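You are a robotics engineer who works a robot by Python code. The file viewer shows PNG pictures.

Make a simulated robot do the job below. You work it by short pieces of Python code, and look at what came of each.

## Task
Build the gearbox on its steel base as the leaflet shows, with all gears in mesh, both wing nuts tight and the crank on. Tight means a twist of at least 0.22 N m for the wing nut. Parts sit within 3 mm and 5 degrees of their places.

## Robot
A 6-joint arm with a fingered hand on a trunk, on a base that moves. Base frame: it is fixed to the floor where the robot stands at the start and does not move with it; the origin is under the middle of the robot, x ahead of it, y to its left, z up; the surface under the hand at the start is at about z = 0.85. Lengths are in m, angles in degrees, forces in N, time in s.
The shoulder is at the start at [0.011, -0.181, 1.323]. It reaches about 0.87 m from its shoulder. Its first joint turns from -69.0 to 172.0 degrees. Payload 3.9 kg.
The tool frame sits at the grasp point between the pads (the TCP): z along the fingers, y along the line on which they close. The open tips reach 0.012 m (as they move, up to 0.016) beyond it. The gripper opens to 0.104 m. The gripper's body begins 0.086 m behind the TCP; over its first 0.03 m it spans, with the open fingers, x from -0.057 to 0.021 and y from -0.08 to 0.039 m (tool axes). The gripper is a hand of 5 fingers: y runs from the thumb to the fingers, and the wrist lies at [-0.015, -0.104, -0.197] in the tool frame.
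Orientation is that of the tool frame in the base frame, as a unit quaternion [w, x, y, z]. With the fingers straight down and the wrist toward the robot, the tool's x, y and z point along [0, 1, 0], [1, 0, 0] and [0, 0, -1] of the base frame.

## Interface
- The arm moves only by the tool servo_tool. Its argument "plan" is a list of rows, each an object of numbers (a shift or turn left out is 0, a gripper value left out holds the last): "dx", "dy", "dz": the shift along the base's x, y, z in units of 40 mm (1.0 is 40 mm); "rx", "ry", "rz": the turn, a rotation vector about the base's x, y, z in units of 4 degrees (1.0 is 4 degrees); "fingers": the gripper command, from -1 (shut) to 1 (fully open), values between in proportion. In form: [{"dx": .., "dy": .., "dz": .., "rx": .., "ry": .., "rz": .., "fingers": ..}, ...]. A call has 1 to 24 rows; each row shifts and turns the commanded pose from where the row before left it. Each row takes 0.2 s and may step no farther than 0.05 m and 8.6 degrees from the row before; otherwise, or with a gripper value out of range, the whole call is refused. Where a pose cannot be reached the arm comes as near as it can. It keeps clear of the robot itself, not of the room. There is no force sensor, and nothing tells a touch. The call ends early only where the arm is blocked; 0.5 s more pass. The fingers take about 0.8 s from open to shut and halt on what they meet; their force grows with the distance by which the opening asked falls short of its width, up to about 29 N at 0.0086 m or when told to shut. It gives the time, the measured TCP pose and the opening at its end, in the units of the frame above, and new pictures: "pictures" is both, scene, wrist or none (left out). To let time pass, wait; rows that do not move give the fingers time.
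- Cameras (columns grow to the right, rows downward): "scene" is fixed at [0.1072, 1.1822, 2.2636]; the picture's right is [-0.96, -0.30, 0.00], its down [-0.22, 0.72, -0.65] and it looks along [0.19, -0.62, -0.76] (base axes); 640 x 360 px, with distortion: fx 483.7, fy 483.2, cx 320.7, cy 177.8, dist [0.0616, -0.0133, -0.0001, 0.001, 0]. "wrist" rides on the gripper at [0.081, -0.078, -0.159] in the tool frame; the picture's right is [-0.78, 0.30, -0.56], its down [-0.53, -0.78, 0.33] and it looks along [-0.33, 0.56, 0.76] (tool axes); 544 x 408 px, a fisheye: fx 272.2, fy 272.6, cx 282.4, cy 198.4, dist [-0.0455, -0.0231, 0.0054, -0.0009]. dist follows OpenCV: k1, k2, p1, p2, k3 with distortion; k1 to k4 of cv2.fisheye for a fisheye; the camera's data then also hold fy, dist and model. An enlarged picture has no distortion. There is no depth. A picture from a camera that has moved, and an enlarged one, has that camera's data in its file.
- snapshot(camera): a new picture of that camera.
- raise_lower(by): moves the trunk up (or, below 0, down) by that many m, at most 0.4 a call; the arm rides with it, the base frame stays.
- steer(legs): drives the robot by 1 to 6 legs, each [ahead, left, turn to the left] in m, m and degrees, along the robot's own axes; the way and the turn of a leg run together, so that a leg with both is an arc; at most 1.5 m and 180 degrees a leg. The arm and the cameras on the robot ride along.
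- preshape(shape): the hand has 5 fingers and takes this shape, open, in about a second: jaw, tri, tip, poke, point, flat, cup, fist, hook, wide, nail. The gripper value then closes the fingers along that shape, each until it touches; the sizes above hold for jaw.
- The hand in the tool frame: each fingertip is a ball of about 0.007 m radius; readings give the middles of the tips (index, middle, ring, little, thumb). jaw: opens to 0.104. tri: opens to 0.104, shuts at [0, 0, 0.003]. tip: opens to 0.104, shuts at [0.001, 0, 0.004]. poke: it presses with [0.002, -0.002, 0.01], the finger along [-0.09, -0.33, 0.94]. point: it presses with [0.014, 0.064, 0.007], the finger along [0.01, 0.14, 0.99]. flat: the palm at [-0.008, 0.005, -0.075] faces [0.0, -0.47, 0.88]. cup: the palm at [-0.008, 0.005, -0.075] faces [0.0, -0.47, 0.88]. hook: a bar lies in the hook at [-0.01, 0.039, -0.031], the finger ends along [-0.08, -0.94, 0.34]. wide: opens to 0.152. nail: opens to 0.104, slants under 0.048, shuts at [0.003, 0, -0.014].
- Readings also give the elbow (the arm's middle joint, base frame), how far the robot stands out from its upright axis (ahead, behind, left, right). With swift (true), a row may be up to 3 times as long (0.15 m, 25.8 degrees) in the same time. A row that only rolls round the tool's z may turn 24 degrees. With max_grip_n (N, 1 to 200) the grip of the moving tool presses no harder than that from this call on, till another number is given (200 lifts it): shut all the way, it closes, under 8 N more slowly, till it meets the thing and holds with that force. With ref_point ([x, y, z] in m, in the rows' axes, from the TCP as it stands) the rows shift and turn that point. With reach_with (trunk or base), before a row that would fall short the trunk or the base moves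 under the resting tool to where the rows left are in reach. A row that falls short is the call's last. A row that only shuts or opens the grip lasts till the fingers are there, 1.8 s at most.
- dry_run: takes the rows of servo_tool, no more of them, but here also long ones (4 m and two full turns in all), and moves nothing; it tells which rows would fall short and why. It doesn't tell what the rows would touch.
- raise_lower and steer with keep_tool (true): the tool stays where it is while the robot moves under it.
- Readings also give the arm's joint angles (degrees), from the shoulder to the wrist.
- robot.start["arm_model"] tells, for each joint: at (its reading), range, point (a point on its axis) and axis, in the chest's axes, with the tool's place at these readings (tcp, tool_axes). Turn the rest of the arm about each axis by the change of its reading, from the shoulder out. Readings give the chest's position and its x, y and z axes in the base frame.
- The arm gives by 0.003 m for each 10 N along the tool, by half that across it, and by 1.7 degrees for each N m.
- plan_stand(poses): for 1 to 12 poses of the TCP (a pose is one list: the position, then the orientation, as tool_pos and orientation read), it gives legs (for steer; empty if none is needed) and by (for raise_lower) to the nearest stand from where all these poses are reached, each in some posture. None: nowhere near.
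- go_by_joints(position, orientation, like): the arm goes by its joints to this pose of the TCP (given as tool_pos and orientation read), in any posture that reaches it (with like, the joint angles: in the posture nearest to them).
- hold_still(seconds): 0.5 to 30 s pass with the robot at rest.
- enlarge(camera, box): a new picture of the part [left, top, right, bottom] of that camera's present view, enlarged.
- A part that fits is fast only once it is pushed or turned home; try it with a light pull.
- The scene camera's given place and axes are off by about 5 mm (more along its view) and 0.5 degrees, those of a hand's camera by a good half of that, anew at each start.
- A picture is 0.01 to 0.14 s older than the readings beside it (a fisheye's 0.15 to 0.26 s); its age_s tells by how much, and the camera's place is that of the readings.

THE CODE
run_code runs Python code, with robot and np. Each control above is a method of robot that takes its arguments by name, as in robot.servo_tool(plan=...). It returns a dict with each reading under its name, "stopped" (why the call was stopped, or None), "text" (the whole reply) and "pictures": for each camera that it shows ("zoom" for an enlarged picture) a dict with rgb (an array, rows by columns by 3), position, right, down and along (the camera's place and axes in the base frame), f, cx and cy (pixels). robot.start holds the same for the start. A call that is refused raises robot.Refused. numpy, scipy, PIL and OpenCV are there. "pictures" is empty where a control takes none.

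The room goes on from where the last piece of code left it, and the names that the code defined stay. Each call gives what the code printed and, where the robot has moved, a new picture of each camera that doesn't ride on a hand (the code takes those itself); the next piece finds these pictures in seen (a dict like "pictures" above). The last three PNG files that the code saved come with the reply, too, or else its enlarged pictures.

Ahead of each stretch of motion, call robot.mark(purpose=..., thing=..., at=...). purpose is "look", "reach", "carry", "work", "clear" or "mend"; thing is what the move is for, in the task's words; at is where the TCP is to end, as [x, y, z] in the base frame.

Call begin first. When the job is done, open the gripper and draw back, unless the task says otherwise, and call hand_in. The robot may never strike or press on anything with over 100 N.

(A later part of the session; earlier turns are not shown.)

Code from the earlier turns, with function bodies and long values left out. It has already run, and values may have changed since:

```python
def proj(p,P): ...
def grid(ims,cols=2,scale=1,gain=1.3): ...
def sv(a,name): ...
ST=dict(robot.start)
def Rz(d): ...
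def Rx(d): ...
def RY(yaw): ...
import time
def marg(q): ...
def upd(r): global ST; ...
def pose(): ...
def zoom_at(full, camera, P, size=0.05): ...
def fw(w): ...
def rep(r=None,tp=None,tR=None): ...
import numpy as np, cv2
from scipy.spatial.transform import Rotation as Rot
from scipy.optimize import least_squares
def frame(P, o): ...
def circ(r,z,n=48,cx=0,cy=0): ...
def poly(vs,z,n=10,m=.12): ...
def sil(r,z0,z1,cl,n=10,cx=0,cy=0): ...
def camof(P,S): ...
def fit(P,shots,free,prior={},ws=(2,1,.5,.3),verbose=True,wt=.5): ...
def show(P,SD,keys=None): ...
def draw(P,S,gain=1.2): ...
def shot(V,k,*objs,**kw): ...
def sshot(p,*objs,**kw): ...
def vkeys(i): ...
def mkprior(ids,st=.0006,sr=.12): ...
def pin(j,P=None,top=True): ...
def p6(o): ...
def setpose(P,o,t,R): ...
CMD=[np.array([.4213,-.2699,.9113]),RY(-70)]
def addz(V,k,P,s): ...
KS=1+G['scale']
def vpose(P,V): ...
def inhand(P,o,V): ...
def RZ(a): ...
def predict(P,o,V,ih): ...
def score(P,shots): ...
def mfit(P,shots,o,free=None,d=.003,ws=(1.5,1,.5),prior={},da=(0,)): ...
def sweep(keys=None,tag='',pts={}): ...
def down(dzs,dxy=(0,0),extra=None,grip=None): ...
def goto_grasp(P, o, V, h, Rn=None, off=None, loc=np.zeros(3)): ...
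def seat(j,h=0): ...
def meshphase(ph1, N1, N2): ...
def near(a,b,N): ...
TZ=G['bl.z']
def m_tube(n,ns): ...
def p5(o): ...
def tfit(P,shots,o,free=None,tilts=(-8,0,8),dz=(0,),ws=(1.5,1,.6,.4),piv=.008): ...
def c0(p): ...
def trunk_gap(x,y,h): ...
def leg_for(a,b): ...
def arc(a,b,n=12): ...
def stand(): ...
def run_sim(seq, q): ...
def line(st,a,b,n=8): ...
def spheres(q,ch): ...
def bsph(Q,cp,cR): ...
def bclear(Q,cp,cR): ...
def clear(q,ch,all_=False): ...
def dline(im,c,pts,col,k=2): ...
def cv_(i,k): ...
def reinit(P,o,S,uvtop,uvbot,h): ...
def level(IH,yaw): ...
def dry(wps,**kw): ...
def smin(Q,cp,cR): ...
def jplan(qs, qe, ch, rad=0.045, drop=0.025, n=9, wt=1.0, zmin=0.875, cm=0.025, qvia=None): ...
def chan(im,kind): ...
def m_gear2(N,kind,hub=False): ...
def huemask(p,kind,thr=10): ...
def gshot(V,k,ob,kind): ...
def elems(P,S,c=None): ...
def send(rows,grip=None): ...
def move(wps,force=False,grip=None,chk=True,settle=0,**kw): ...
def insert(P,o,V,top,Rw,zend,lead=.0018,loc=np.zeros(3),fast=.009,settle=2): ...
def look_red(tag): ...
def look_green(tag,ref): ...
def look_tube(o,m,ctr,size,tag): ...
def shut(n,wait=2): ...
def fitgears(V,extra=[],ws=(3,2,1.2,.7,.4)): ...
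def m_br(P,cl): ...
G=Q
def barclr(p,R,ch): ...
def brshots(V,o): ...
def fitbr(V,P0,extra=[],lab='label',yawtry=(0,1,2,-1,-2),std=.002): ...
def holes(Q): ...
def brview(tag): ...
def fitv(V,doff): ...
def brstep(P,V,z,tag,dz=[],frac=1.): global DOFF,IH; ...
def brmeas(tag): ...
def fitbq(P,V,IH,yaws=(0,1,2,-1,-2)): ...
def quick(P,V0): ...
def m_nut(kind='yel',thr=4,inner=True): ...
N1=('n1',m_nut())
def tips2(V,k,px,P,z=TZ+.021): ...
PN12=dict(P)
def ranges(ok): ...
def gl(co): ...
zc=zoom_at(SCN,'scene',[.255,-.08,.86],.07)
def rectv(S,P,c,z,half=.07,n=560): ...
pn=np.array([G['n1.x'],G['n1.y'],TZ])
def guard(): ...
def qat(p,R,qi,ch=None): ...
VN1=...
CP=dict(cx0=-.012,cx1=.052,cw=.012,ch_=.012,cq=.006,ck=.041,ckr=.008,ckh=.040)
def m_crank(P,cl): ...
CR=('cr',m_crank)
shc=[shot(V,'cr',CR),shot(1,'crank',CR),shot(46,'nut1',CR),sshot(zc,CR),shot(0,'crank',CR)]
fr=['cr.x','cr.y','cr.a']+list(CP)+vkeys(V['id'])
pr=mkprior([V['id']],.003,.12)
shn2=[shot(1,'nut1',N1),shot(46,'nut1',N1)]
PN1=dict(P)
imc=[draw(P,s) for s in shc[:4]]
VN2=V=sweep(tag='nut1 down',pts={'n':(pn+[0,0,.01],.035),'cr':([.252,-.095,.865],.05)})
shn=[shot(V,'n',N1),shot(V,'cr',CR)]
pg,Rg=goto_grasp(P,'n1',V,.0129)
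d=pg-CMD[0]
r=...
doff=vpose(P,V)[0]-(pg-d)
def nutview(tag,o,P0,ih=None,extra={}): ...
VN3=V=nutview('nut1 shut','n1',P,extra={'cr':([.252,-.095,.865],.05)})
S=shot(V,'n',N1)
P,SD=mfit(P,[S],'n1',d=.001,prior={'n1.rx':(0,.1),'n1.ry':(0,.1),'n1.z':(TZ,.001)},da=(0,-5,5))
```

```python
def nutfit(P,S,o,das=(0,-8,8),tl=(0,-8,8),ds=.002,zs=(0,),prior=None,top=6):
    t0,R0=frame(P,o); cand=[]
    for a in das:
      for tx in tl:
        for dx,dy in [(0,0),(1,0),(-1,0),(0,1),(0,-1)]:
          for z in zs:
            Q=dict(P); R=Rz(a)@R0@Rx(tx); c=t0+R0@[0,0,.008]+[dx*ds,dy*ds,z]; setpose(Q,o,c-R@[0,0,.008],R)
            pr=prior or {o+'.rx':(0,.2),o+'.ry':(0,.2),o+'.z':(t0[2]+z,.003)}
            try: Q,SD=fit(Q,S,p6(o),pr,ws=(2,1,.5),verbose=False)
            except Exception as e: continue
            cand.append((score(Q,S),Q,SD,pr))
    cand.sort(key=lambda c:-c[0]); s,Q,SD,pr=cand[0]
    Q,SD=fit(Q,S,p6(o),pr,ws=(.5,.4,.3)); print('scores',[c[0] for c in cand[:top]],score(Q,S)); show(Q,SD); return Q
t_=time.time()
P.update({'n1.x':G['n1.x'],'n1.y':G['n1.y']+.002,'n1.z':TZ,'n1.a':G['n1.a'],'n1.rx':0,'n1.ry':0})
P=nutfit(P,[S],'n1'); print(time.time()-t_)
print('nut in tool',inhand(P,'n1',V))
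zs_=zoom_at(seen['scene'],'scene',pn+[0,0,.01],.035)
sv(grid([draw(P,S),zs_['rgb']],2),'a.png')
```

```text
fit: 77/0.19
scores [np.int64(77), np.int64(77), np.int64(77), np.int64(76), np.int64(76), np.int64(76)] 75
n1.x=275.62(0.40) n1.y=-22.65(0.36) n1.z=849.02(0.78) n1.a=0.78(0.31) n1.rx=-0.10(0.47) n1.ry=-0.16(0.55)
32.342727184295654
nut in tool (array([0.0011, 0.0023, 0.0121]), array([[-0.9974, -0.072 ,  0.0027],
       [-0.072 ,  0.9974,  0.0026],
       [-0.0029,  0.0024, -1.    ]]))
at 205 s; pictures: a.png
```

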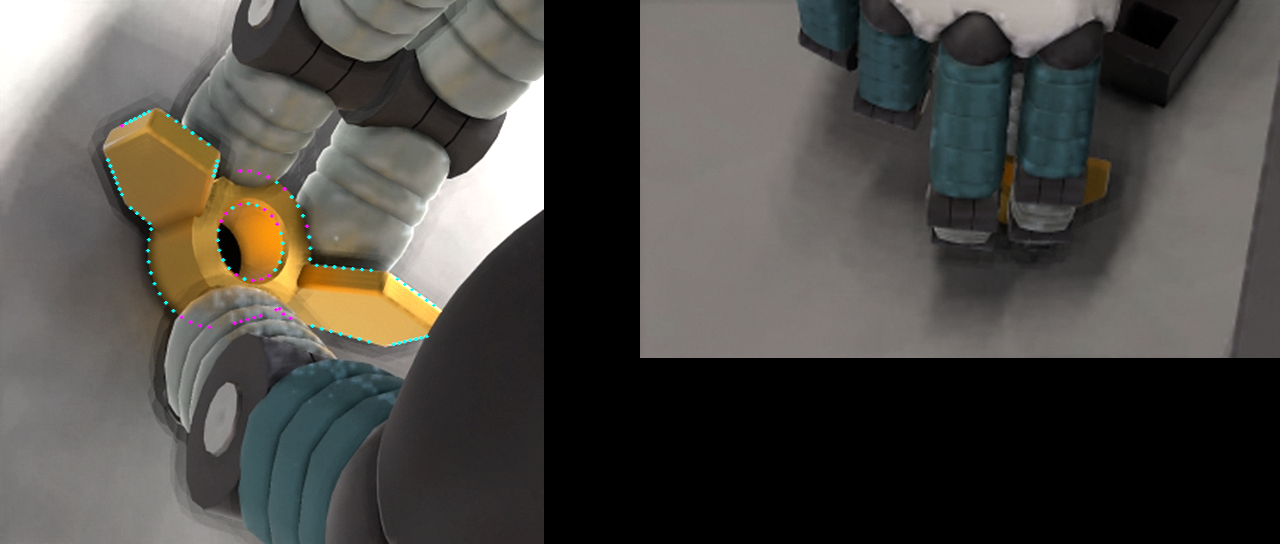

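```python
IH=inhand(P,'n1',V); PN3=dict(P)
robot.mark(purpose='carry',thing='wing nut',at=[float(x) for x in pin(1)+[0,0,.011]])
p0_=CMD[0].copy()
r=move([(p0_+[0,0,.007],CMD[1]),(p0_+[.03,0,.025],CMD[1])],step=.012,rad=.006,settle=2); print(r['fingertips'])
V=VN4=nutview('nut1 lifted','n1',P,extra={'cr':([.252,-.095,.865],.05)})
for i in range(3): P['v%s.%d'%(V['id'],i)]=float((CMD[0]+doff-V['pose'][0])[i])
predict(P,'n1',V,IH); S=shot(V,'n',N1)
P=nutfit(P,[S],'n1',das=(0,),tl=(0,-8,8),ds=.002)
print('nut in tool',inhand(P,'n1',V))
sv(grid([draw(P,S),S['p']['rgb']],2),'a.png')
```

```text
check: err 0.0000 margin 13 maxstep 2 (0.034, 'wall:elbow') [-22.  47.   0. 130.  76. -79. -63.]
t=206.5 p=[ 0.3108 -0.0275  0.8852] yaw=94.93 z_axis=[ 0.0019  0.0021 -1.    ] w=0.0126 err_mm=[-0.8 -0.5 -0.4] err_deg=[ 0.12 -0.11 -0.07]
[[0.008, 0.0147, 0.0038], [-0.0094, 0.0099, 0.0015], [-0.025, -0.0036, -0.0657], [-0.037, -0.0067, -0.071], [0.0007, -0.01, 0.0017]]
fit: 70/0.17
scores [np.int64(76), np.int64(76), np.int64(76), np.int64(76), np.int64(75), np.int64(75)] 73
n1.x=304.29(0.41) n1.y=-23.22(0.37) n1.z=873.75(0.81) n1.a=0.47(0.30) n1.rx=3.89(0.43) n1.ry=-0.95(0.59)
nut in tool (array([0.0014, 0.0024, 0.0134]), array([[-0.9968, -0.0771,  0.0219],
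       [-0.0784,  0.9948, -0.0657],
       [-0.0167, -0.0672, -0.9976]]))
at 207 s; pictures: scene, a.png
```

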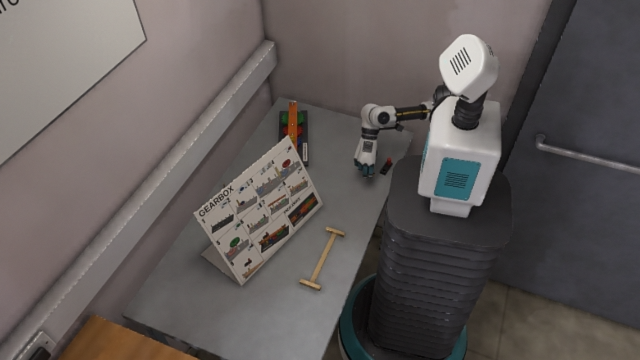

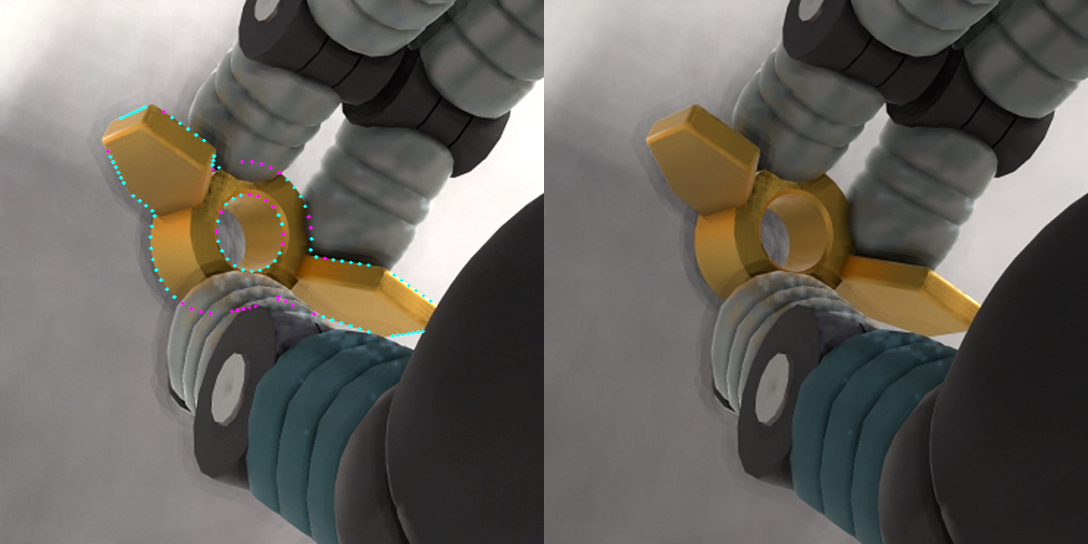

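```python
def renut(P,V0,o,M,tag='n',extra={},wide=False):
    ih=inhand(P,o,V0); V=nutview(tag,o,P,extra=extra); Q=dict(P)
    for i in range(3): Q['v%s.%d'%(V['id'],i)]=float((CMD[0]+doff-V['pose'][0])[i])
    predict(Q,o,V,ih); S=shot(V,'n',M)
    if wide: Q=nutfit(Q,[S],o,das=(0,),tl=(0,-8,8))
    else: Q,SD=fit(Q,[S],p6(o),{o+'.z':(Q[o+'.z'],.002)},ws=(2,1,.6,.4,.3))
    t,R=inhand(Q,o,V); print('in tool',np.round(t*1e3,2),'axis',np.round(np.degrees(R[:2,2]),2),'wing',round(np.degrees(np.arctan(R[1,0]/R[0,0])),1),ST['width'],ST['fingertips'][:2],ST['fingertips'][4])
    return Q,V,S
P,V,S=renut(P,V,'n1',N1)
for i in range(2):
    upd(robot.hold_still(seconds=1.)); P,V,S=renut(P,V,'n1',N1)
sv(grid([draw(P,S),S['p']['rgb']],2),'a.png')
```

```text
fit: 76/0.17
in tool [ 1.32  2.45 13.56] axis [ 1.29 -3.74] wing 4.5 0.0126 [[0.008, 0.0147, 0.0038], [-0.0094, 0.0099, 0.0015]] [0.0007, -0.01, 0.0017]
fit: 79/0.22
in tool [ 1.28  2.38 13.7 ] axis [ 1.94 -3.  ] wing 4.1 0.0123 [[0.0094, 0.0143, 0.0041], [-0.0094, 0.0099, 0.0015]] [0.0007, -0.01, 0.0017]
fit: 72/0.17
in tool [ 1.91  2.69 14.23] axis [ 0.87 -4.64] wing 3.2 0.0105 [[0.0094, 0.0143, 0.0041], [-0.0088, 0.0106, 0.0034]] [0.0, -0.0093, 0.0022]
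at 209 s; pictures: scene, a.png
```

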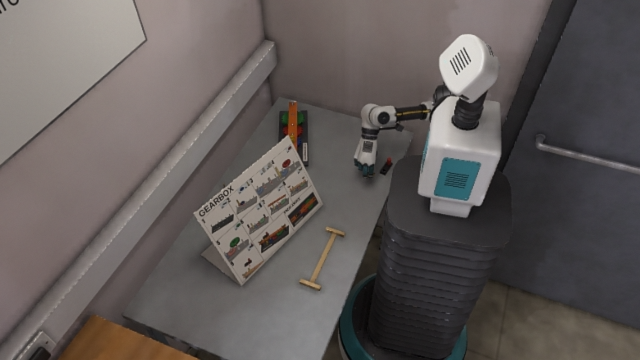

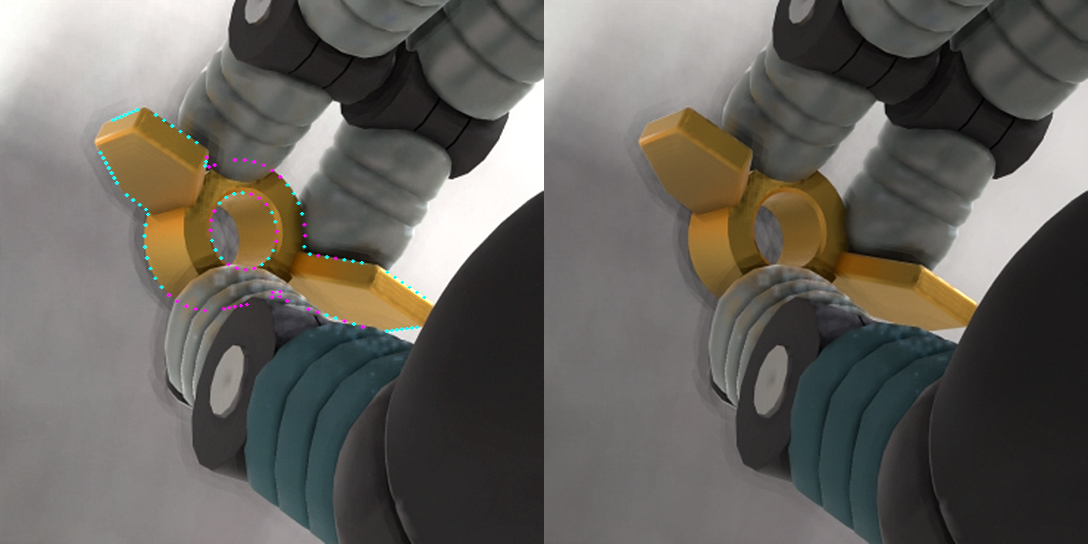

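```python
t,R=frame(P,'n1'); dzn=t[2]-TZ-.0003
robot.mark(purpose='mend',thing='wing nut',at=[float(x) for x in CMD[0]-[0,0,dzn]])
r=down([-dzn*f for f in (.25,.4,.25,.1)],extra=[{'dz':0},{'fingers':fw(.026)},{'dz':0},{'dz':0}]); print(r['fingertips'])
V=VN5=nutview('nut1 set down','n1',P,extra={'cr':([.252,-.095,.865],.05)})
for i in range(3): P['v%s.%d'%(V['id'],i)]=float((CMD[0]+doff-V['pose'][0])[i])
P,SD=fit(P,[shot(V,'cr',CR)],vkeys(V['id']),mkprior([V['id']],.001,.1),ws=(2,1,.6,.4)); show(P,SD); print('true-cmd',(vpose(P,V)[0]-CMD[0])*1e3)
P.update({'n1.z':TZ,'n1.rx':0,'n1.ry':0}); S=shot(V,'n',N1)
P,SD=mfit(P,[S],'n1',free=['n1.x','n1.y','n1.a'],d=.002,da=(0,-6,6)); show(P,SD)
pr=mkprior([V['id']],.002,.1); pr={k:((P[k],v[1]) if k.startswith('v') else v) for k,v in pr.items()}
P,SD=fit(P,[S,shot(V,'cr',CR)],vkeys(V['id'])+['n1.x','n1.y','n1.a'],pr,ws=(1,.6,.4)); show(P,SD)
print('nut in tool',inhand(P,'n1',V)[0]*1e3)
sv(grid([draw(P,S),draw(P,shot(V,'cr',CR))],2),'a.png')
```

```text
t=211.1 p=[ 0.31   -0.0263  0.8635] yaw=94.93 z_axis=[ 0.002   0.0001 -1.    ] w=0.0265 err_mm=[-1.6  0.7  1.3] err_deg=[ 0.   -0.11 -0.07]
[[0.0091, 0.02, 0.0029], [-0.009, 0.0202, 0.0043], [-0.0249, -0.007, -0.055], [-0.0363, -0.008, -0.0627], [0.0001, -0.0213, 0.0035]]
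fit: 116/0.26
v71.0=-3.71(0.15) v71.1=2.04(0.12) v71.2=-0.14(0.42) v71.3=-0.00(0.10) v71.4=0.01(0.10) v71.5=-0.06(0.09)
true-cmd [-4.8541  2.0419  0.699 ]
numpy/_core/fromnumeric.py:3860: RuntimeWarning: Mean of empty slice.
  return _methods._mean(a, axis=axis, dtype=dtype,
numpy/_core/_methods.py:144: RuntimeWarning: invalid value encountered in scalar divide
  ret = ret.dtype.type(ret / rcount)
score 1
n1.x=303.19(0.64) n1.y=-18.54(0.35) n1.a=-4.24(2.86)
fit: 3/0.10 129/0.24
v71.0=-3.82(0.15) v71.1=2.09(0.12) v71.2=0.09(0.45) v71.3=-0.01(0.10) v71.4=0.02(0.10) v71.5=-0.05(0.09) n1.x=303.49(0.45) n1.y=-18.02(0.44) n1.a=-4.24(2.86)
nut in tool [ 2.574   7.2039 13.8393]
at 211 s; pictures: scene, a.png
```

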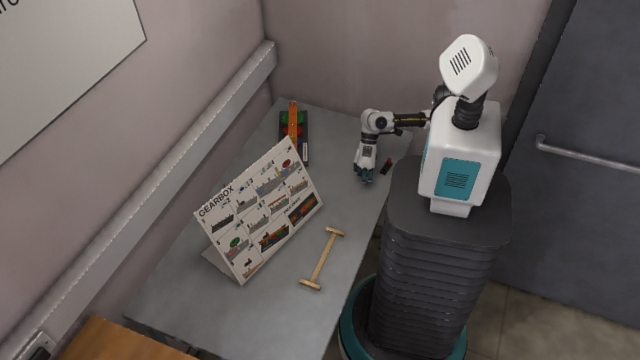

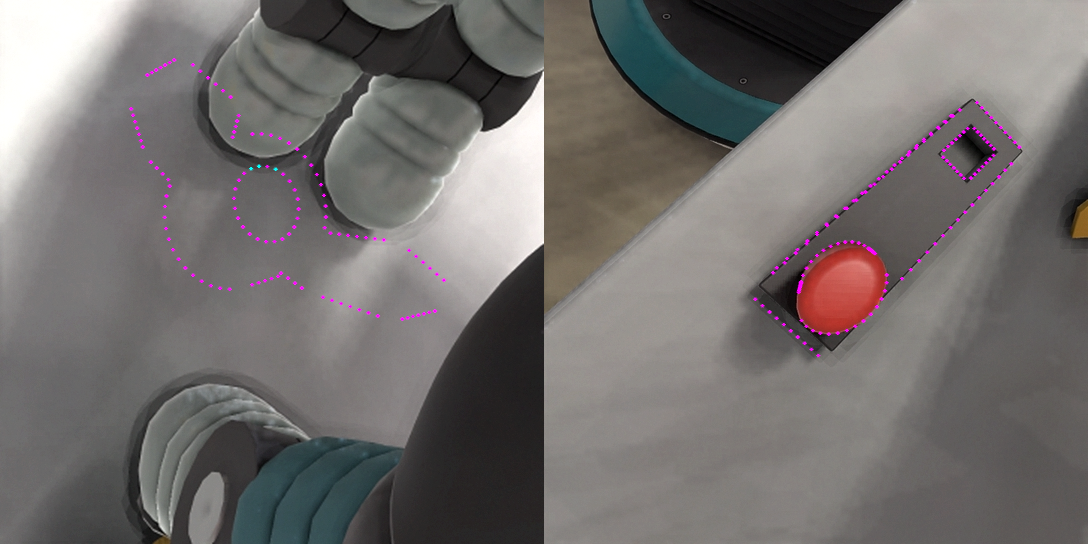

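```python
addz(V,'n2',[.305,-.07,.855],.045)
SCN=seen['scene']; zs_=zoom_at(SCN,'scene',[.305,-.06,.86],.07)
sv(grid([cv2.resize(V['full']['rgb'],None,fx=1.5,fy=1.5),V['z']['n2']['rgb'],zs_['rgb']],2),'a.png')
```

```text
at 211 s; pictures: a.png
```

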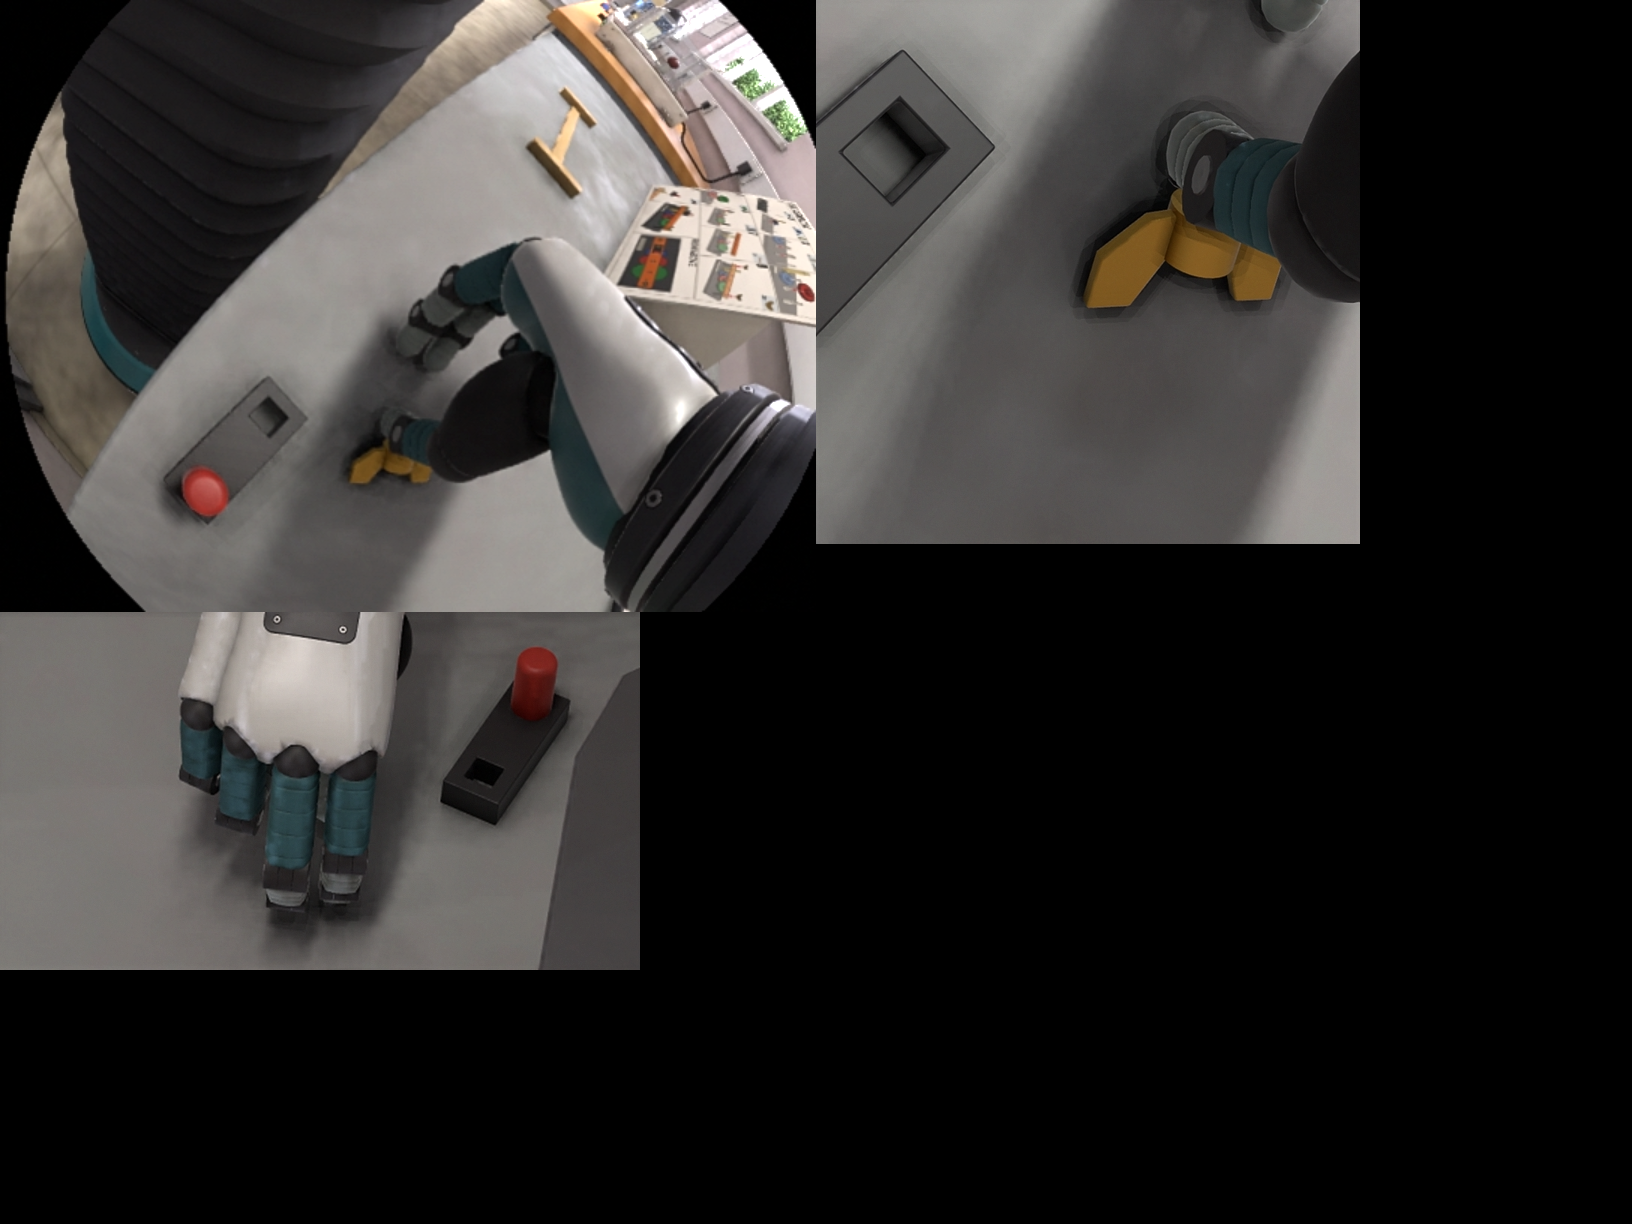

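```python
S=shot(V,'n2',('n1',m_nut(inner=False))); c=camof(P,S)
# hand-picked points: wing corners and body
px={'D1':(1088-816,305),'E1':(1130-816,305),'C1':(1092-816,265),'B1':(1148-816,212),'D2':(1272-816,297),'E2':(1236-816,300)}
g=G
mp={'D1':(g['nDr'],g['nDz']),'E1':(g['nEr'],g['nEz']),'C1':(g['nCr'],g['nCz']),'B1':(g['nBr'],g['nBz']),'D2':(-g['nDr'],g['nDz']),'E2':(-g['nEr'],g['nEz'])}
def nutpts():
    a=np.linspace(0,2*np.pi,60); L=[np.c_[g['nro']*np.cos(a),g['nro']*np.sin(a),np.full(60,z)] for z in (0,g['nh'])]
    for s in (1,-1):
        for t in (1,-1): L.append(np.array([[s*g[r_],t*.0015,g[z_]] for r_,z_ in [('nBr','nBz'),('nCr','nCz'),('nDr','nDz'),('nEr','nEz')]]))
    return KS*np.concatenate(L)
NPTS=nutpts()
best=[]
for pit in (90,122):
  for rol in (-18,0,18):
    R0_=Rz(170)@Rx(-pit)@Rz(rol)
    def f(x):
        R=Rot.from_rotvec(x[3:]).as_matrix()@R0_; X=np.array([[m[0],0,m[1]] for m in mp.values()])*KS@R.T+x[:3]
        return np.r_[(proj(c,X)-np.array(list(px.values()))).ravel()/3,((NPTS@R.T+x[:3])[:,2].min()-TZ)/.0003]
    s=least_squares(f,np.r_[.305,-.055,TZ+.008,0,0,0],x_scale=[.001]*3+[.1]*3); R=Rot.from_rotvec(s.x[3:]).as_matrix()@R0_
    print(pit,rol,round(s.cost,1),np.round(s.x[:3],4),np.round(R[:,2],2),np.round(R[:,0],2)); best.append((s.cost,s.x[:3],R))
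best.sort(key=lambda b:b[0]); Q=dict(P); 
def setp(Q,o,t,R):
    ax=np.cross([0,0,1.],R[:,2]); s=np.linalg.norm(ax); rv=ax/max(s,1e-12)*np.arctan2(s,R[2,2])
    Q[o+'.x'],Q[o+'.y'],Q[o+'.z']=t; Q[o+'.rx'],Q[o+'.ry']=rv[:2]; M=Rot.from_rotvec(-rv).as_matrix()@R; Q[o+'.a']=np.arctan2(M[1,0],M[0,0])
setpose=setp
setpose(Q,'n1',best[0][1],best[0][2]); im0=draw(Q,S)
Q,SD=fit(Q,[S],p6('n1'),{'n1.z':(Q['n1.z'],.001)},ws=(1.5,1,.6,.4)); t,R=frame(Q,'n1'); print(t,R,(NPTS@R.T+t)[:,2].min()-TZ,np.round(((NPTS@R.T+t)[120:,2]-TZ)*1e3,1))
sv(grid([im0,draw(Q,S)],2,gain=1.8),'a.png')
```

```text
90 -18 7.3 [ 0.3148 -0.0564  0.8609] [ 0.43 -0.79 -0.44] [-0.89 -0.46 -0.03]
90 0 7.3 [ 0.3148 -0.0564  0.8609] [ 0.43 -0.79 -0.44] [-0.89 -0.46 -0.03]
90 18 7.3 [ 0.3148 -0.0564  0.8609] [ 0.43 -0.79 -0.44] [-0.89 -0.46 -0.03]
122 -18 7.3 [ 0.3148 -0.0564  0.8609] [ 0.43 -0.79 -0.44] [-0.89 -0.46 -0.03]
122 0 7.3 [ 0.3148 -0.0564  0.8609] [ 0.43 -0.79 -0.44] [-0.89 -0.46 -0.03]
122 18 7.3 [ 0.3148 -0.0564  0.8609] [ 0.43 -0.79 -0.44] [-0.89 -0.46 -0.03]
fit: 35/0.32
[ 0.3147 -0.0565  0.8608] [[-0.8852 -0.2056  0.4173]
 [-0.4648  0.4282 -0.775 ]
 [-0.0193 -0.88   -0.4746]] -0.000318441956569937 [ 8.8  4.9  0.3  0.4 11.5  7.5  3.   3.1  9.3  5.7  1.1  0.9 12.   8.3  3.8  3.6]
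at 211 s; pictures: a.png
```

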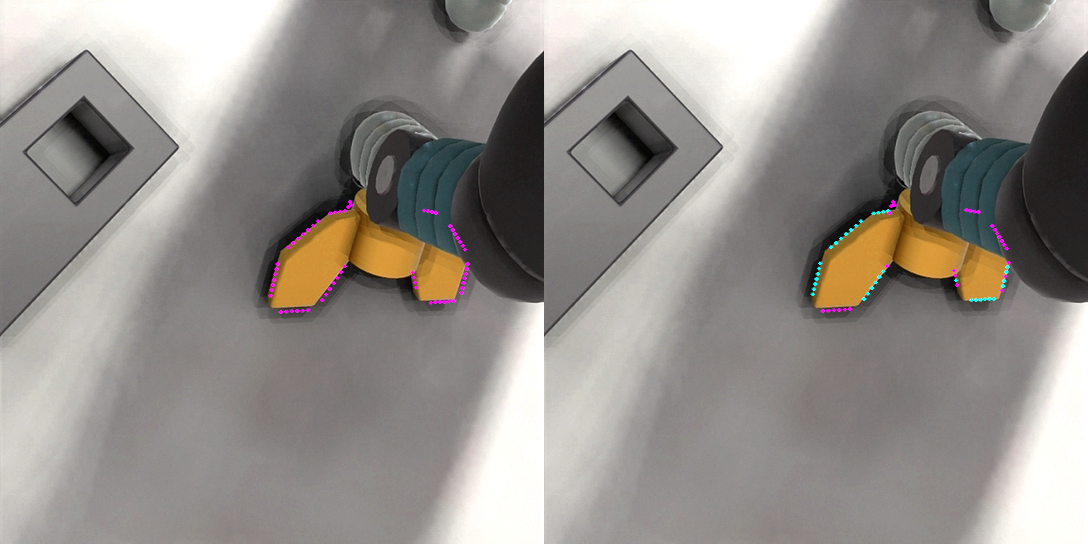

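```python
for k in p6('n1'): G[k]=Q[k]
PN5=dict(Q); tB,RB=frame(Q,'n1')
uu=RB[:,2].copy(); uu[2]=0; uu/=np.linalg.norm(uu); print(uu,np.degrees(np.arctan2(-uu[1],-uu[0])))
qc=np.array(ST['joint angles'],float)
for yw in (100,110,118,125):
  for nm,idx,h in [('over T',.0,.034),('T',.0,.03),('end',-.022,.022)]:
    p=np.r_[(tB+uu*idx)[:2],TZ+h]-RY(yw)@[0,.032,0]
    q,e,c=qat(p,RY(yw),qc); print(yw,nm,np.round(p,3),np.round(q),round(e,4),c,round(marg(q)))
  for h in (.018,.036):
    p=np.r_[(tB-uu*.012)[:2],TZ+h]-RY(yw)@[.016,0,0]
    q,e,c=qat(p,RY(yw),qc); print(yw,'grip',np.round(p,3),np.round(q),round(e,4),c,round(marg(q)))
```

```text
[ 0.4741 -0.8805  0.    ] 118.29812068580262
100 over T [ 0.32  -0.088  0.883] [-24.  63.   0. 122.  91. -71. -76.] 0.0 (-0.005, 'wall:elbow') 22
100 T [ 0.32  -0.088  0.879] [-23.  61.   0. 121.  90. -72. -76.] 0.0 (-0.002, 'wall:elbow') 23
100 end [ 0.31  -0.069  0.871] [-24.  56.   0. 124.  84. -74. -74.] 0.0 (0.013, 'wall:elbow') 20
100 grip [ 0.325 -0.043  0.867] [-17.  43.   0. 123.  77. -86. -72.] 0.0 (0.059, 'wall:elbow') 21
100 grip [ 0.325 -0.043  0.885] [-18.  48.   0. 125.  80. -83. -70.] 0.0 (0.042, 'wall:elbow') 19
110 over T [ 0.326 -0.087  0.883] [-16.  54.   0. 119.  87. -87. -83.] 0.0 (0.023, 'wall:elbow') 25
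110 T [ 0.326 -0.087  0.879] [-16.  53.   0. 118.  87. -87. -83.] 0.0 (0.026, 'wall:elbow') 26
110 end [ 0.315 -0.067  0.871] [-17.  48.   0. 121.  82. -89. -82.] 0.0 (0.041, 'wall:elbow') 23
110 grip [ 0.324 -0.04   0.867] [-13.  38.   0. 121.  75. -97. -80.] 0.0 (0.083, 'wall:elbow') 18
110 grip [ 0.324 -0.04   0.885] [-13.  42.   0. 124.  79. -96. -77.] 0.0 (0.068, 'wall:elbow') 19
118 over T [ 0.33  -0.085  0.883] [-11.  48.   0. 117.  84. -98. -88.] 0.0 (0.047, 'wall:elbow') 17
118 T [ 0.33  -0.085  0.879] [-11.  47.   0. 117.  83. -98. -89.] 0.0 (0.05, 'wall:elbow') 17
118 end [ 0.319 -0.065  0.871] [ -12.   42.    0.  119.   79. -100.  -87.] 0.0 (0.066, 'wall:elbow') 15
118 grip [ 0.323 -0.038  0.867] [ -10.   34.    0.  120.   73. -106.  -86.] 0.0 (0.104, 'wall:elbow') 9
118 grip [ 0.323 -0.038  0.885] [ -10.   37.    0.  122.   77. -105.  -83.] 0.0 (0.09, 'wall:elbow') 10
125 over T [ 0.333 -0.083  0.883] [  -7.   43.    0.  116.   81. -107.  -93.] 0.0 (0.069, 'wall:elbow') 8
125 T [ 0.333 -0.083  0.879] [  -7.   42.    0.  115.   80. -107.  -94.] 0.0 (0.073, 'wall:elbow') 8
125 end [ 0.323 -0.063  0.871] [  -9.   38.    0.  117.   76. -109.  -93.] 0.0 (0.089, 'wall:elbow') 6
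125 grip [ 0.322 -0.037  0.867] [  -7.   30.    0.  119.   71. -113.  -92.] 0.0 (0.106, 'table:fore') 2
125 grip [ 0.322 -0.037  0.885] [  -7.   33.    0.  121.   74. -113.  -88.] 0.0 (0.111, 'wall:elbow') 2
at 211 s; pictures: none, as the robot has not moved
```

```python
YT=116
doff=np.array([-.0049,.002,.0007])
ph=np.r_[(tB+uu*.002)[:2],TZ+.042]-RY(YT)@[0,.032,0]-doff
robot.mark(purpose='mend',thing='wing nut',at=[float(x) for x in ph])
r=move([(CMD[0]+[.002,0,.026],RY(98)),(ph,RY(YT))],step=.025,rad=.008)
r=upd(robot.preshape(shape='tip')); print(r['fingertips'],r['width'])
r=upd(robot.servo_tool(plan=[{'fingers':fw(.05)},{'dz':0},{'dz':0}])); rep(r,*CMD); print(r['fingertips'])
V=VN6=sweep(tag='over tipped',pts={'n':(tB+RB@[0,0,.008],.035),'cr':([.252,-.095,.865],.05),'idx':(pose()[0]+pose()[1]@ST['fingertips'][0],.02)})
P=dict(PN5)
for i in range(3): P['v%s.%d'%(V['id'],i)]=float((CMD[0]+doff-V['pose'][0])[i])
P,SD=fit(P,[shot(V,'cr',CR)],vkeys(V['id']),mkprior([V['id']],.002,.1),ws=(3,2,1,.6,.4)); show(P,SD); print('true-cmd',(vpose(P,V)[0]-CMD[0])*1e3)
S=shot(V,'n',N1)
sv(grid([cv2.resize(V['full']['rgb'],None,fx=1.33,fy=1.33),draw(P,S),draw(P,shot(V,'cr',CR)),V['z']['idx']['rgb']],2),'a.png')
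```

```text
check: err 0.0000 margin 16 maxstep 6 (0.036, 'wall:elbow') [-11.  50.   0. 117.  87. -96. -86.]
t=212.8 p=[ 0.3348 -0.0873  0.8917] yaw=116.02 z_axis=[ 0.0054  0.0033 -1.    ] w=0.0264 err_mm=[0.2 1.7 1.1] err_deg=[ 0.19 -0.31  0.02]
[[0.0019, 0.0593, 0.0022], [-0.0091, -0.0031, -0.0443], [-0.0249, -0.007, -0.055], [-0.0363, -0.008, -0.0627], [-0.0001, -0.0594, 0.0025]] 0.0918
t=215.7 p=[ 0.3348 -0.0872  0.8917] yaw=116.02 z_axis=[ 0.0058  0.0014 -1.    ] w=0.05 err_mm=[0.2 1.8 1.1] err_deg=[ 0.08 -0.34  0.02]
[[0.0001, 0.032, 0.0032], [-0.0093, -0.0045, -0.0468], [-0.0249, -0.007, -0.055], [-0.0362, -0.0085, -0.0622], [-0.0006, -0.032, 0.0029]]
fit: 101/0.57
v72.0=-4.51(0.13) v72.1=0.02(0.28) v72.2=1.65(0.51) v72.3=0.03(0.09) v72.4=0.03(0.10) v72.5=-0.00(0.09)
true-cmd [-3.6635  0.6965  0.9698]
at 216 s; pictures: scene, a.png
```

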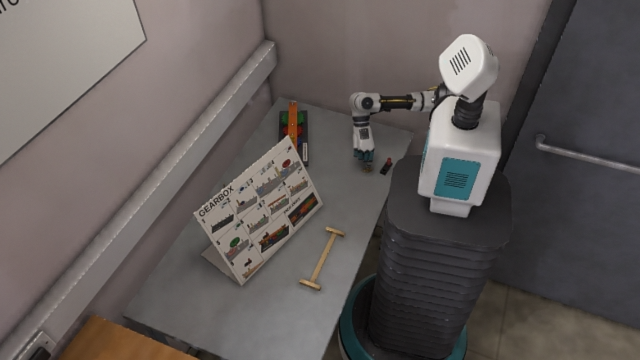

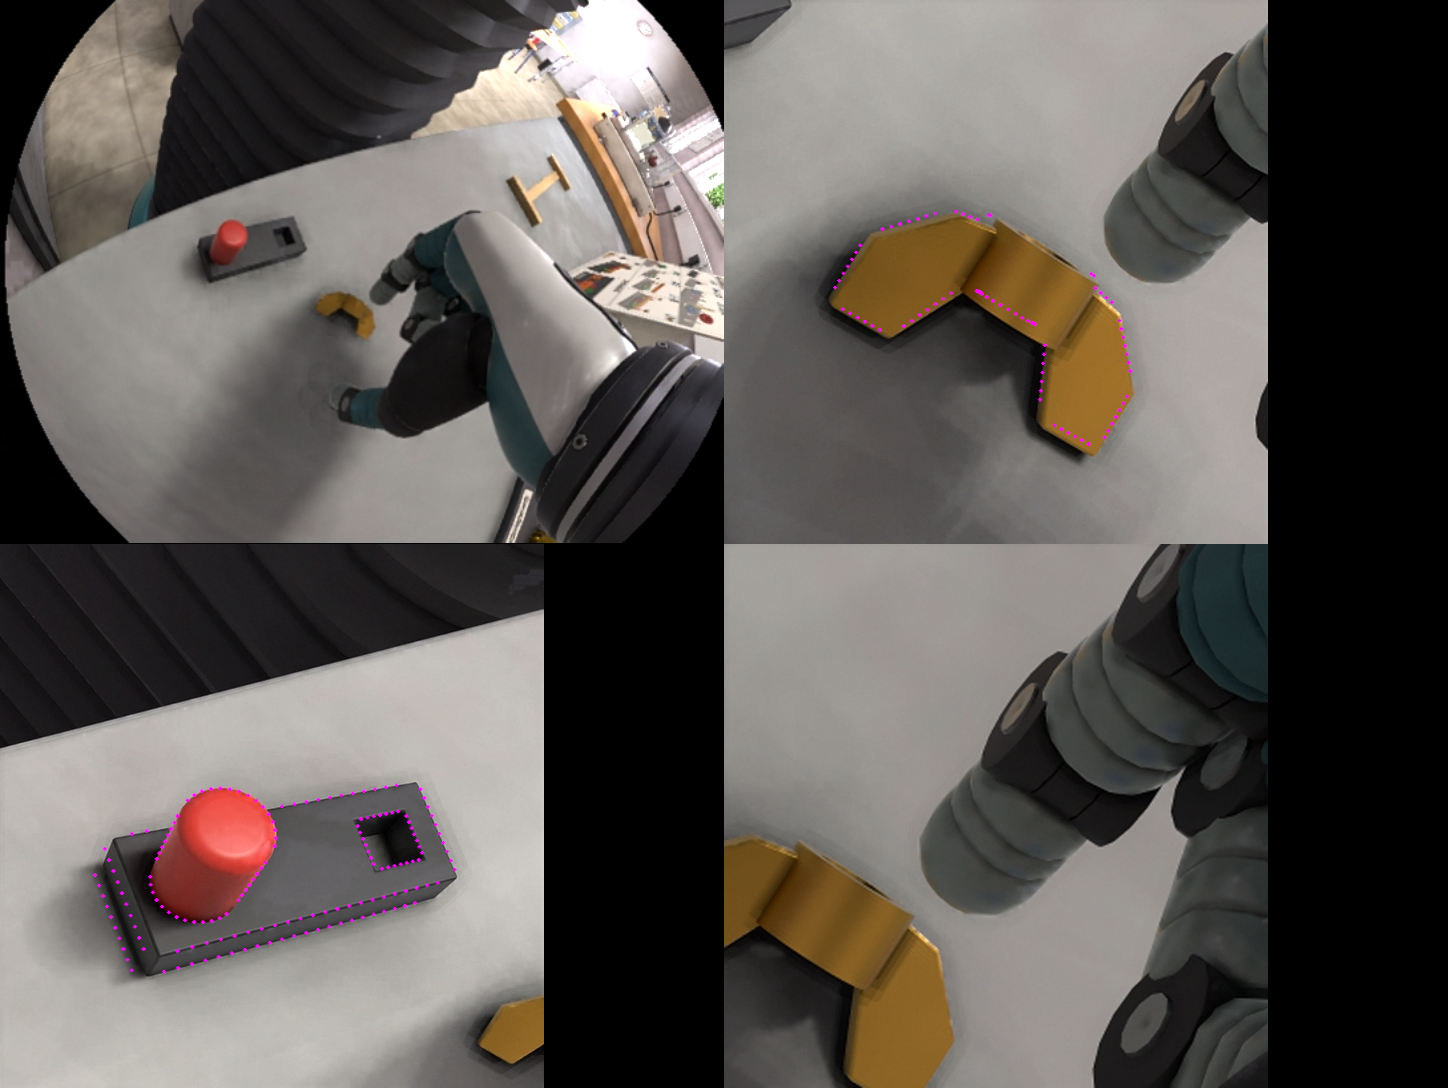

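```python
_m_nut=m_nut
def m_nut(kind='yel',thr=4,inner=True):
    base=_m_nut(kind,thr,inner)
    def m(P,cl):
        E=base(P,cl)
        if cl[2]<.03:
            ro,h=P['nro'],P['nh']; u=cl[:2]/np.linalg.norm(cl[:2]); E=[e for e in E if e['name'] not in('top','bot','in')]
            for nm,z,sg in (('top',h,1),('bot',0,-1)):
                X,Nr=circ(ro,z,40); T=np.cross([0,0,1.],Nr); N=np.cross(T,cl-X); N/=np.linalg.norm(N,axis=1)[:,None]; N*=np.sign(((X-[0,0,h/2])*N).sum(1))[:,None]
                side=((cl-X)*Nr).sum(1)>0; face=(cl[2]-z)*sg>0
                E.append(dict(name=nm,g=(X,N),T=T,kind=kind,pol=1,thr=thr,vis=lambda s=side,f=face,X=X:(s!=f)&(np.abs(X[:,1])>.004)))
        return E
    return m
N1=('n1',m_nut()); N2=('n2',m_nut())
P['cx1']=.0515
shc=[shot(VN1,'cr',CR),shot(VN2,'cr',CR),shot(VN5,'cr',CR),shot(VN6,'cr',CR),shot(1,'crank',CR),shot(46,'nut1',CR),sshot(zc,CR),shot(0,'crank',CR)]
for Pp,Vv in ((PN1,VN1),(PN3,VN2)):
    for k in vkeys(Vv['id']): P[k]=Pp.get(k,0)
ids=[VN1['id'],VN2['id'],VN5['id'],VN6['id']]
fr=list(CP)+['cr.a']+sum([vkeys(i) for i in ids],[]); pr=mkprior(ids,.004,.1)
for i in ids: pr['v%d.2'%i]=(.0004,.0007)
P,SD=fit(P,shc,fr,pr,ws=(1.5,1,.6,.4)); show(P,SD)
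for k in list(CP)+['cr.a']: G[k]=P[k]
S=shot(V,'n',N1); S0=shot(VN5,'n2',N1)
Q,SD=fit(P,[S,S0],p6('n1'),{'n1.z':(TZ+.0117,.0004)},ws=(2,1.5,1,.6,.4)); t,R=frame(Q,'n1'); show(Q,SD); print(t,R,(NPTS@R.T+t)[:,2].min()-TZ,np.round(((NPTS@R.T+t)[120:,2]-TZ)*1e3,1))
print('true-cmd',(vpose(Q,V)[0]-CMD[0])*1e3)
def m_ball(P,cl):
    u=cl/np.linalg.norm(cl); a=np.cross(u,[1,0,0.]); a/=np.linalg.norm(a); b=np.cross(u,a); th=np.linspace(0,2*np.pi,48,endpoint=False)
    N=np.outer(np.cos(th),a)+np.outer(np.sin(th),b); return [dict(name='ball',g=(N*P['fr'],N),T=np.cross(u,N),kind='lum',pol=0,thr=3,vis=lambda:N@BALLD>.15)]
tp,Rt_=vpose(Q,V); ct=tp+Rt_@ST['fingertips'][0]; BALLD=Rt_@np.array([0,-.4,.9])
Q.update({'ft.x':ct[0],'ft.y':ct[1],'ft.z':ct[2],'ft.a':0,'fr':.007}); Sb=shot(V,'idx',('ft',m_ball)); im0=draw(Q,Sb)
Q2,SD=fit(Q,[Sb],['ft.x','ft.y','ft.z','fr'],{'ft.'+k:(Q['ft.'+k],.001) for k in 'xyz'},ws=(2,1,.6,.4)); show(Q2,SD); print('tip in tool',Rt_.T@(frame(Q2,'ft')[0]-tp)*1e3)
sv(grid([draw(Q,S),draw(Q,S0),im0,draw(Q2,Sb),draw(Q,shc[3]),draw(Q,shc[2])],3),'a.png')
```

```text
fit: 116/0.37 117/0.46 130/0.34 119/0.38 92/0.19 97/0.36 87/0.24 122/0.21
cx0=-11.75(0.07) cx1=51.89(0.13) cw=11.83(0.03) ch_=12.76(0.11) cq=5.94(0.05) ck=40.98(0.09) ckr=7.92(0.04) ckh=37.75(0.29) cr.a=-103.90(0.06) v64.0=-3.13(0.16) v64.1=0.48(0.13) v64.2=0.82(0.46) v64.3=-0.01(0.10) v64.4=0.03(0.10) v64.5=0.02(0.09) v65.0=-4.47(0.20) v65.1=0.61(0.11) v65.2=-0.11(0.45) v65.3=0.01(0.10) v65.4=-0.02(0.10) v65.5=-0.00(0.09) v71.0=-3.91(0.15) v71.1=2.12(0.13) v71.2=0.06(0.42) v71.3=-0.00(0.10) v71.4=0.01(0.10) v71.5=0.01(0.09) v72.0=-4.67(0.13) v72.1=0.36(0.28) v72.2=1.03(0.44) v72.3=0.02(0.10) v72.4=0.02(0.10) v72.5=-0.02(0.09)
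fit: 43/0.55 39/0.33
n1.x=315.67(0.14) n1.y=-56.69(0.13) n1.z=860.61(0.17) n1.a=-151.49(0.84) n1.rx=109.27(0.67) n1.ry=55.70(0.85)
[ 0.3157 -0.0567  0.8606] [[-0.8971 -0.2215  0.3824]
 [-0.4414  0.4924 -0.7502]
 [-0.0221 -0.8417 -0.5394]] -0.0011668666866468946 [ 8.5  4.  -1.2 -1.  11.1  6.6  1.4  1.6  9.1  5.  -0.2 -0.4 11.6  7.5  2.3  2.1]
true-cmd [-3.8184  1.0323  0.3419]
fit: 19/0.33
ft.x=318.46(0.17) ft.y=-60.27(0.64) ft.z=887.34(0.79) fr=6.56(0.18)
tip in tool [-1.066  30.2711  3.7237]
at 216 s; pictures: a.png
```

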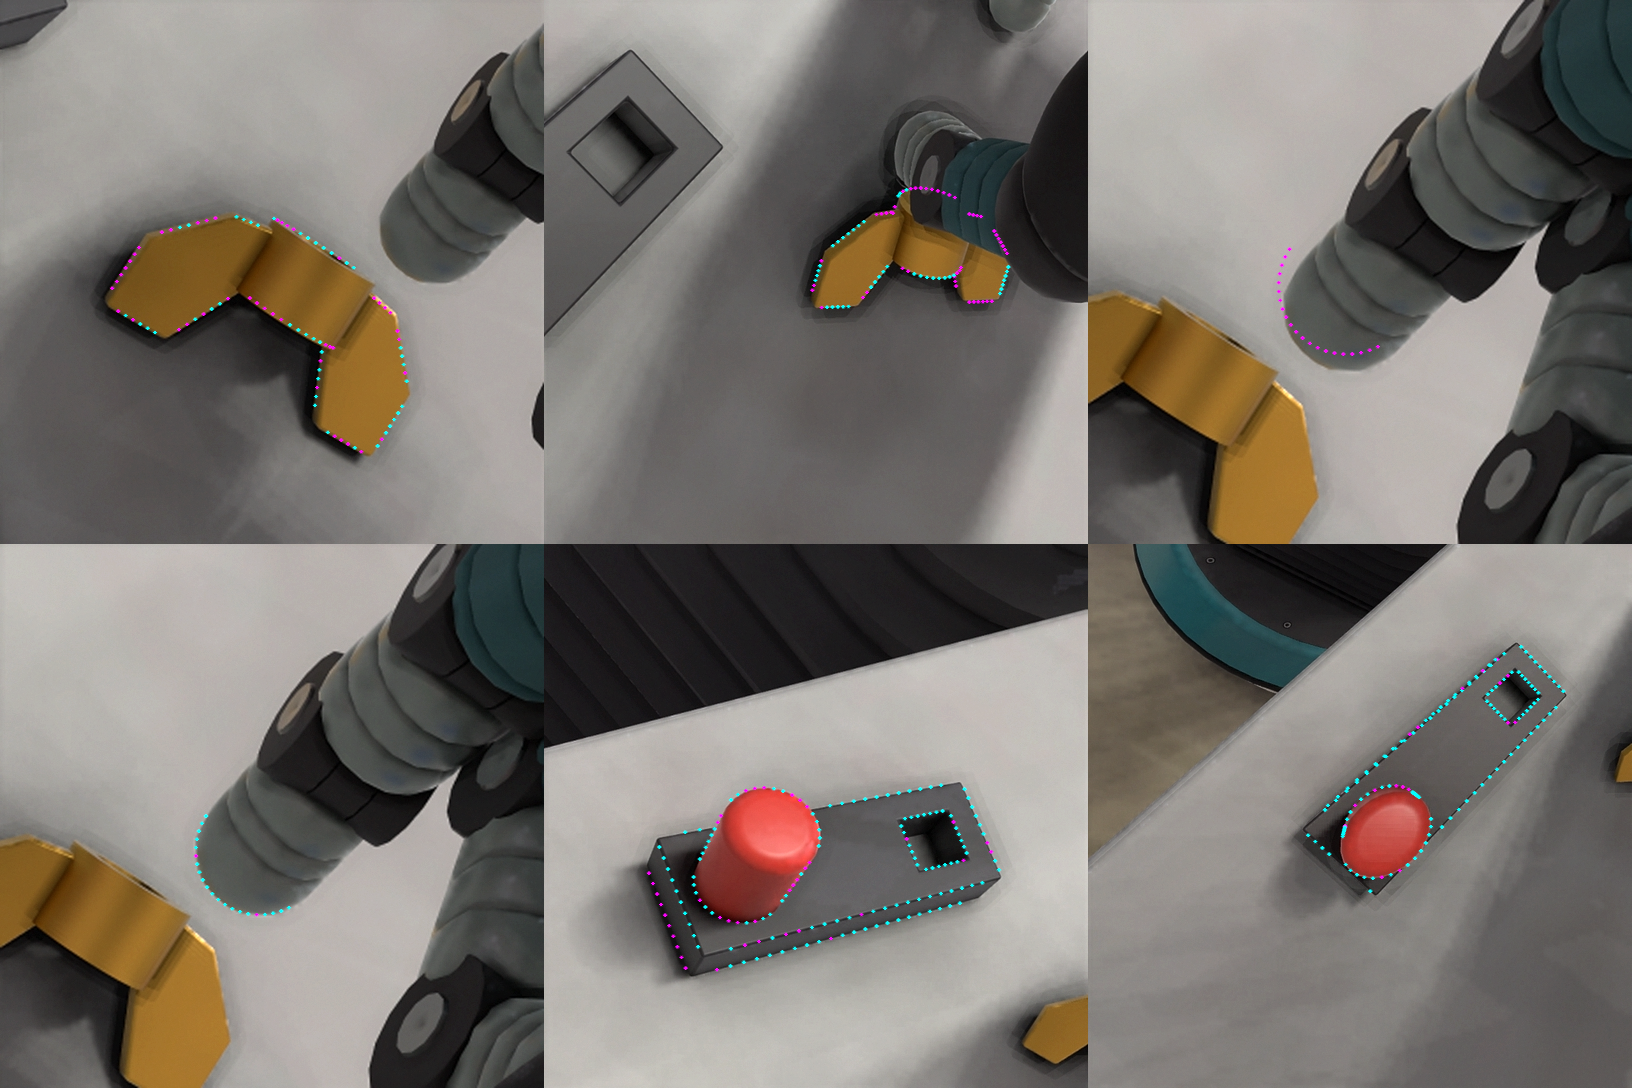

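```python
P=dict(Q); tB,RB=frame(P,'n1'); uu=np.r_[np.cross(RB[:,0],[0,0,1.])[:2],0]; uu/=np.linalg.norm(uu); uu*=np.sign(uu@RB[:,2]); print(uu)
TIPI=np.array([-.0014,.0307,.0044]); doff=vpose(P,V)[0]-CMD[0]; Rv=vpose(P,V)[1]
def ballpath(ang,dl):
    # ang: turn from the present rest (deg); gives (u,h) of the ball's centre in mm
    r=7.; nb=np.array([-np.sin(np.radians(10)),np.cos(np.radians(10))]); K=np.array([3.3,0]); T0=np.array([4.2,18.5]); O=np.array([-5.4,0])
    if ang<=30.7:
        a=np.radians(ang); M=np.array([[np.cos(a),-np.sin(a)],[np.sin(a),np.cos(a)]]); d=M@(T0-K); return K+d*(1-dl/np.linalg.norm(d))+r*nb
    a=np.radians(ang-30.7); n=np.array([-np.sin(a),np.cos(a)]); ax=np.array([np.cos(a),np.sin(a)])
    if a<np.radians(10): return O+(16.4-dl)*n+r*nb
    return O+(16.4-dl+r)*n+r*(a-np.radians(10))*ax
def tcp_for(uh): return np.r_[tB[:2],TZ]+uu*uh[0]/1e3+[0,0,uh[1]/1e3]-Rv@TIPI-doff
def runpts(pts,tail=2,first={}):
    rows=[];p=CMD[0]
    for x in pts: d=(x-p)/.04; rows.append(dict(dx=float(d[0]),dy=float(d[1]),dz=float(d[2]))); p=x
    rows[0].update(first)
    r,ok=send(rows+[{'dz':0}]*tail)
    if ok: CMD[0]=np.array(p)
    rep(r,*CMD); return r
c0=ballpath(0,.8); pts=[tcp_for(c0+[0,h]) for h in (7,2.5,.7,0)]+[tcp_for(ballpath(a,.8)) for a in (6,15,25,35,43)]
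print(CMD[0],np.round(pts,4))
r=runpts(pts); print(r['fingertips'][0])
def tipview(tag):
    V=sweep(tag=tag,pts={'n':(np.r_[tB[:2],TZ+.01],.04),'cr':([.252,-.095,.865],.05)}); Q=dict(P)
    for i in range(3): Q['v%s.%d'%(V['id'],i)]=float((CMD[0]+doff-V['pose'][0])[i])
    pr=mkprior([V['id']],.001,.1); pr={k:((Q.get(k,0),v[1]) if k.startswith('v') else v) for k,v in pr.items()}
    Q,SD=fit(Q,[shot(V,'cr',CR)],vkeys(V['id']),pr,ws=(2,1,.6,.4)); print('true-cmd',(vpose(Q,V)[0]-CMD[0])*1e3); return Q,V
Q,V=tipview('roll 1')
sv(grid([V['z']['n']['rgb'],draw(Q,shot(V,'n',N1))],2,gain=1.6),'a.png')
```

```text
[ 0.4415 -0.8973 -0.    ]
[ 0.3346 -0.089   0.8906] [[ 0.333  -0.0886  0.8848]
 [ 0.333  -0.0886  0.8803]
 [ 0.333  -0.0886  0.8785]
 [ 0.333  -0.0886  0.8778]
 [ 0.3322 -0.0869  0.8778]
 [ 0.3309 -0.0845  0.8774]
 [ 0.3296 -0.0818  0.8765]
 [ 0.3282 -0.079   0.8756]
 [ 0.3273 -0.077   0.8753]]
t=218.6 p=[ 0.3257 -0.0769  0.8756] yaw=116.02 z_axis=[ 0.0039  0.0009 -1.    ] w=0.0502 err_mm=[-1.6  0.1  0.3] err_deg=[ 0.05 -0.22  0.02]
[0.0001, 0.032, 0.0032]
fit: 108/0.35
true-cmd [-4.0434  0.9617  0.6818]
at 219 s; pictures: scene, a.png
```

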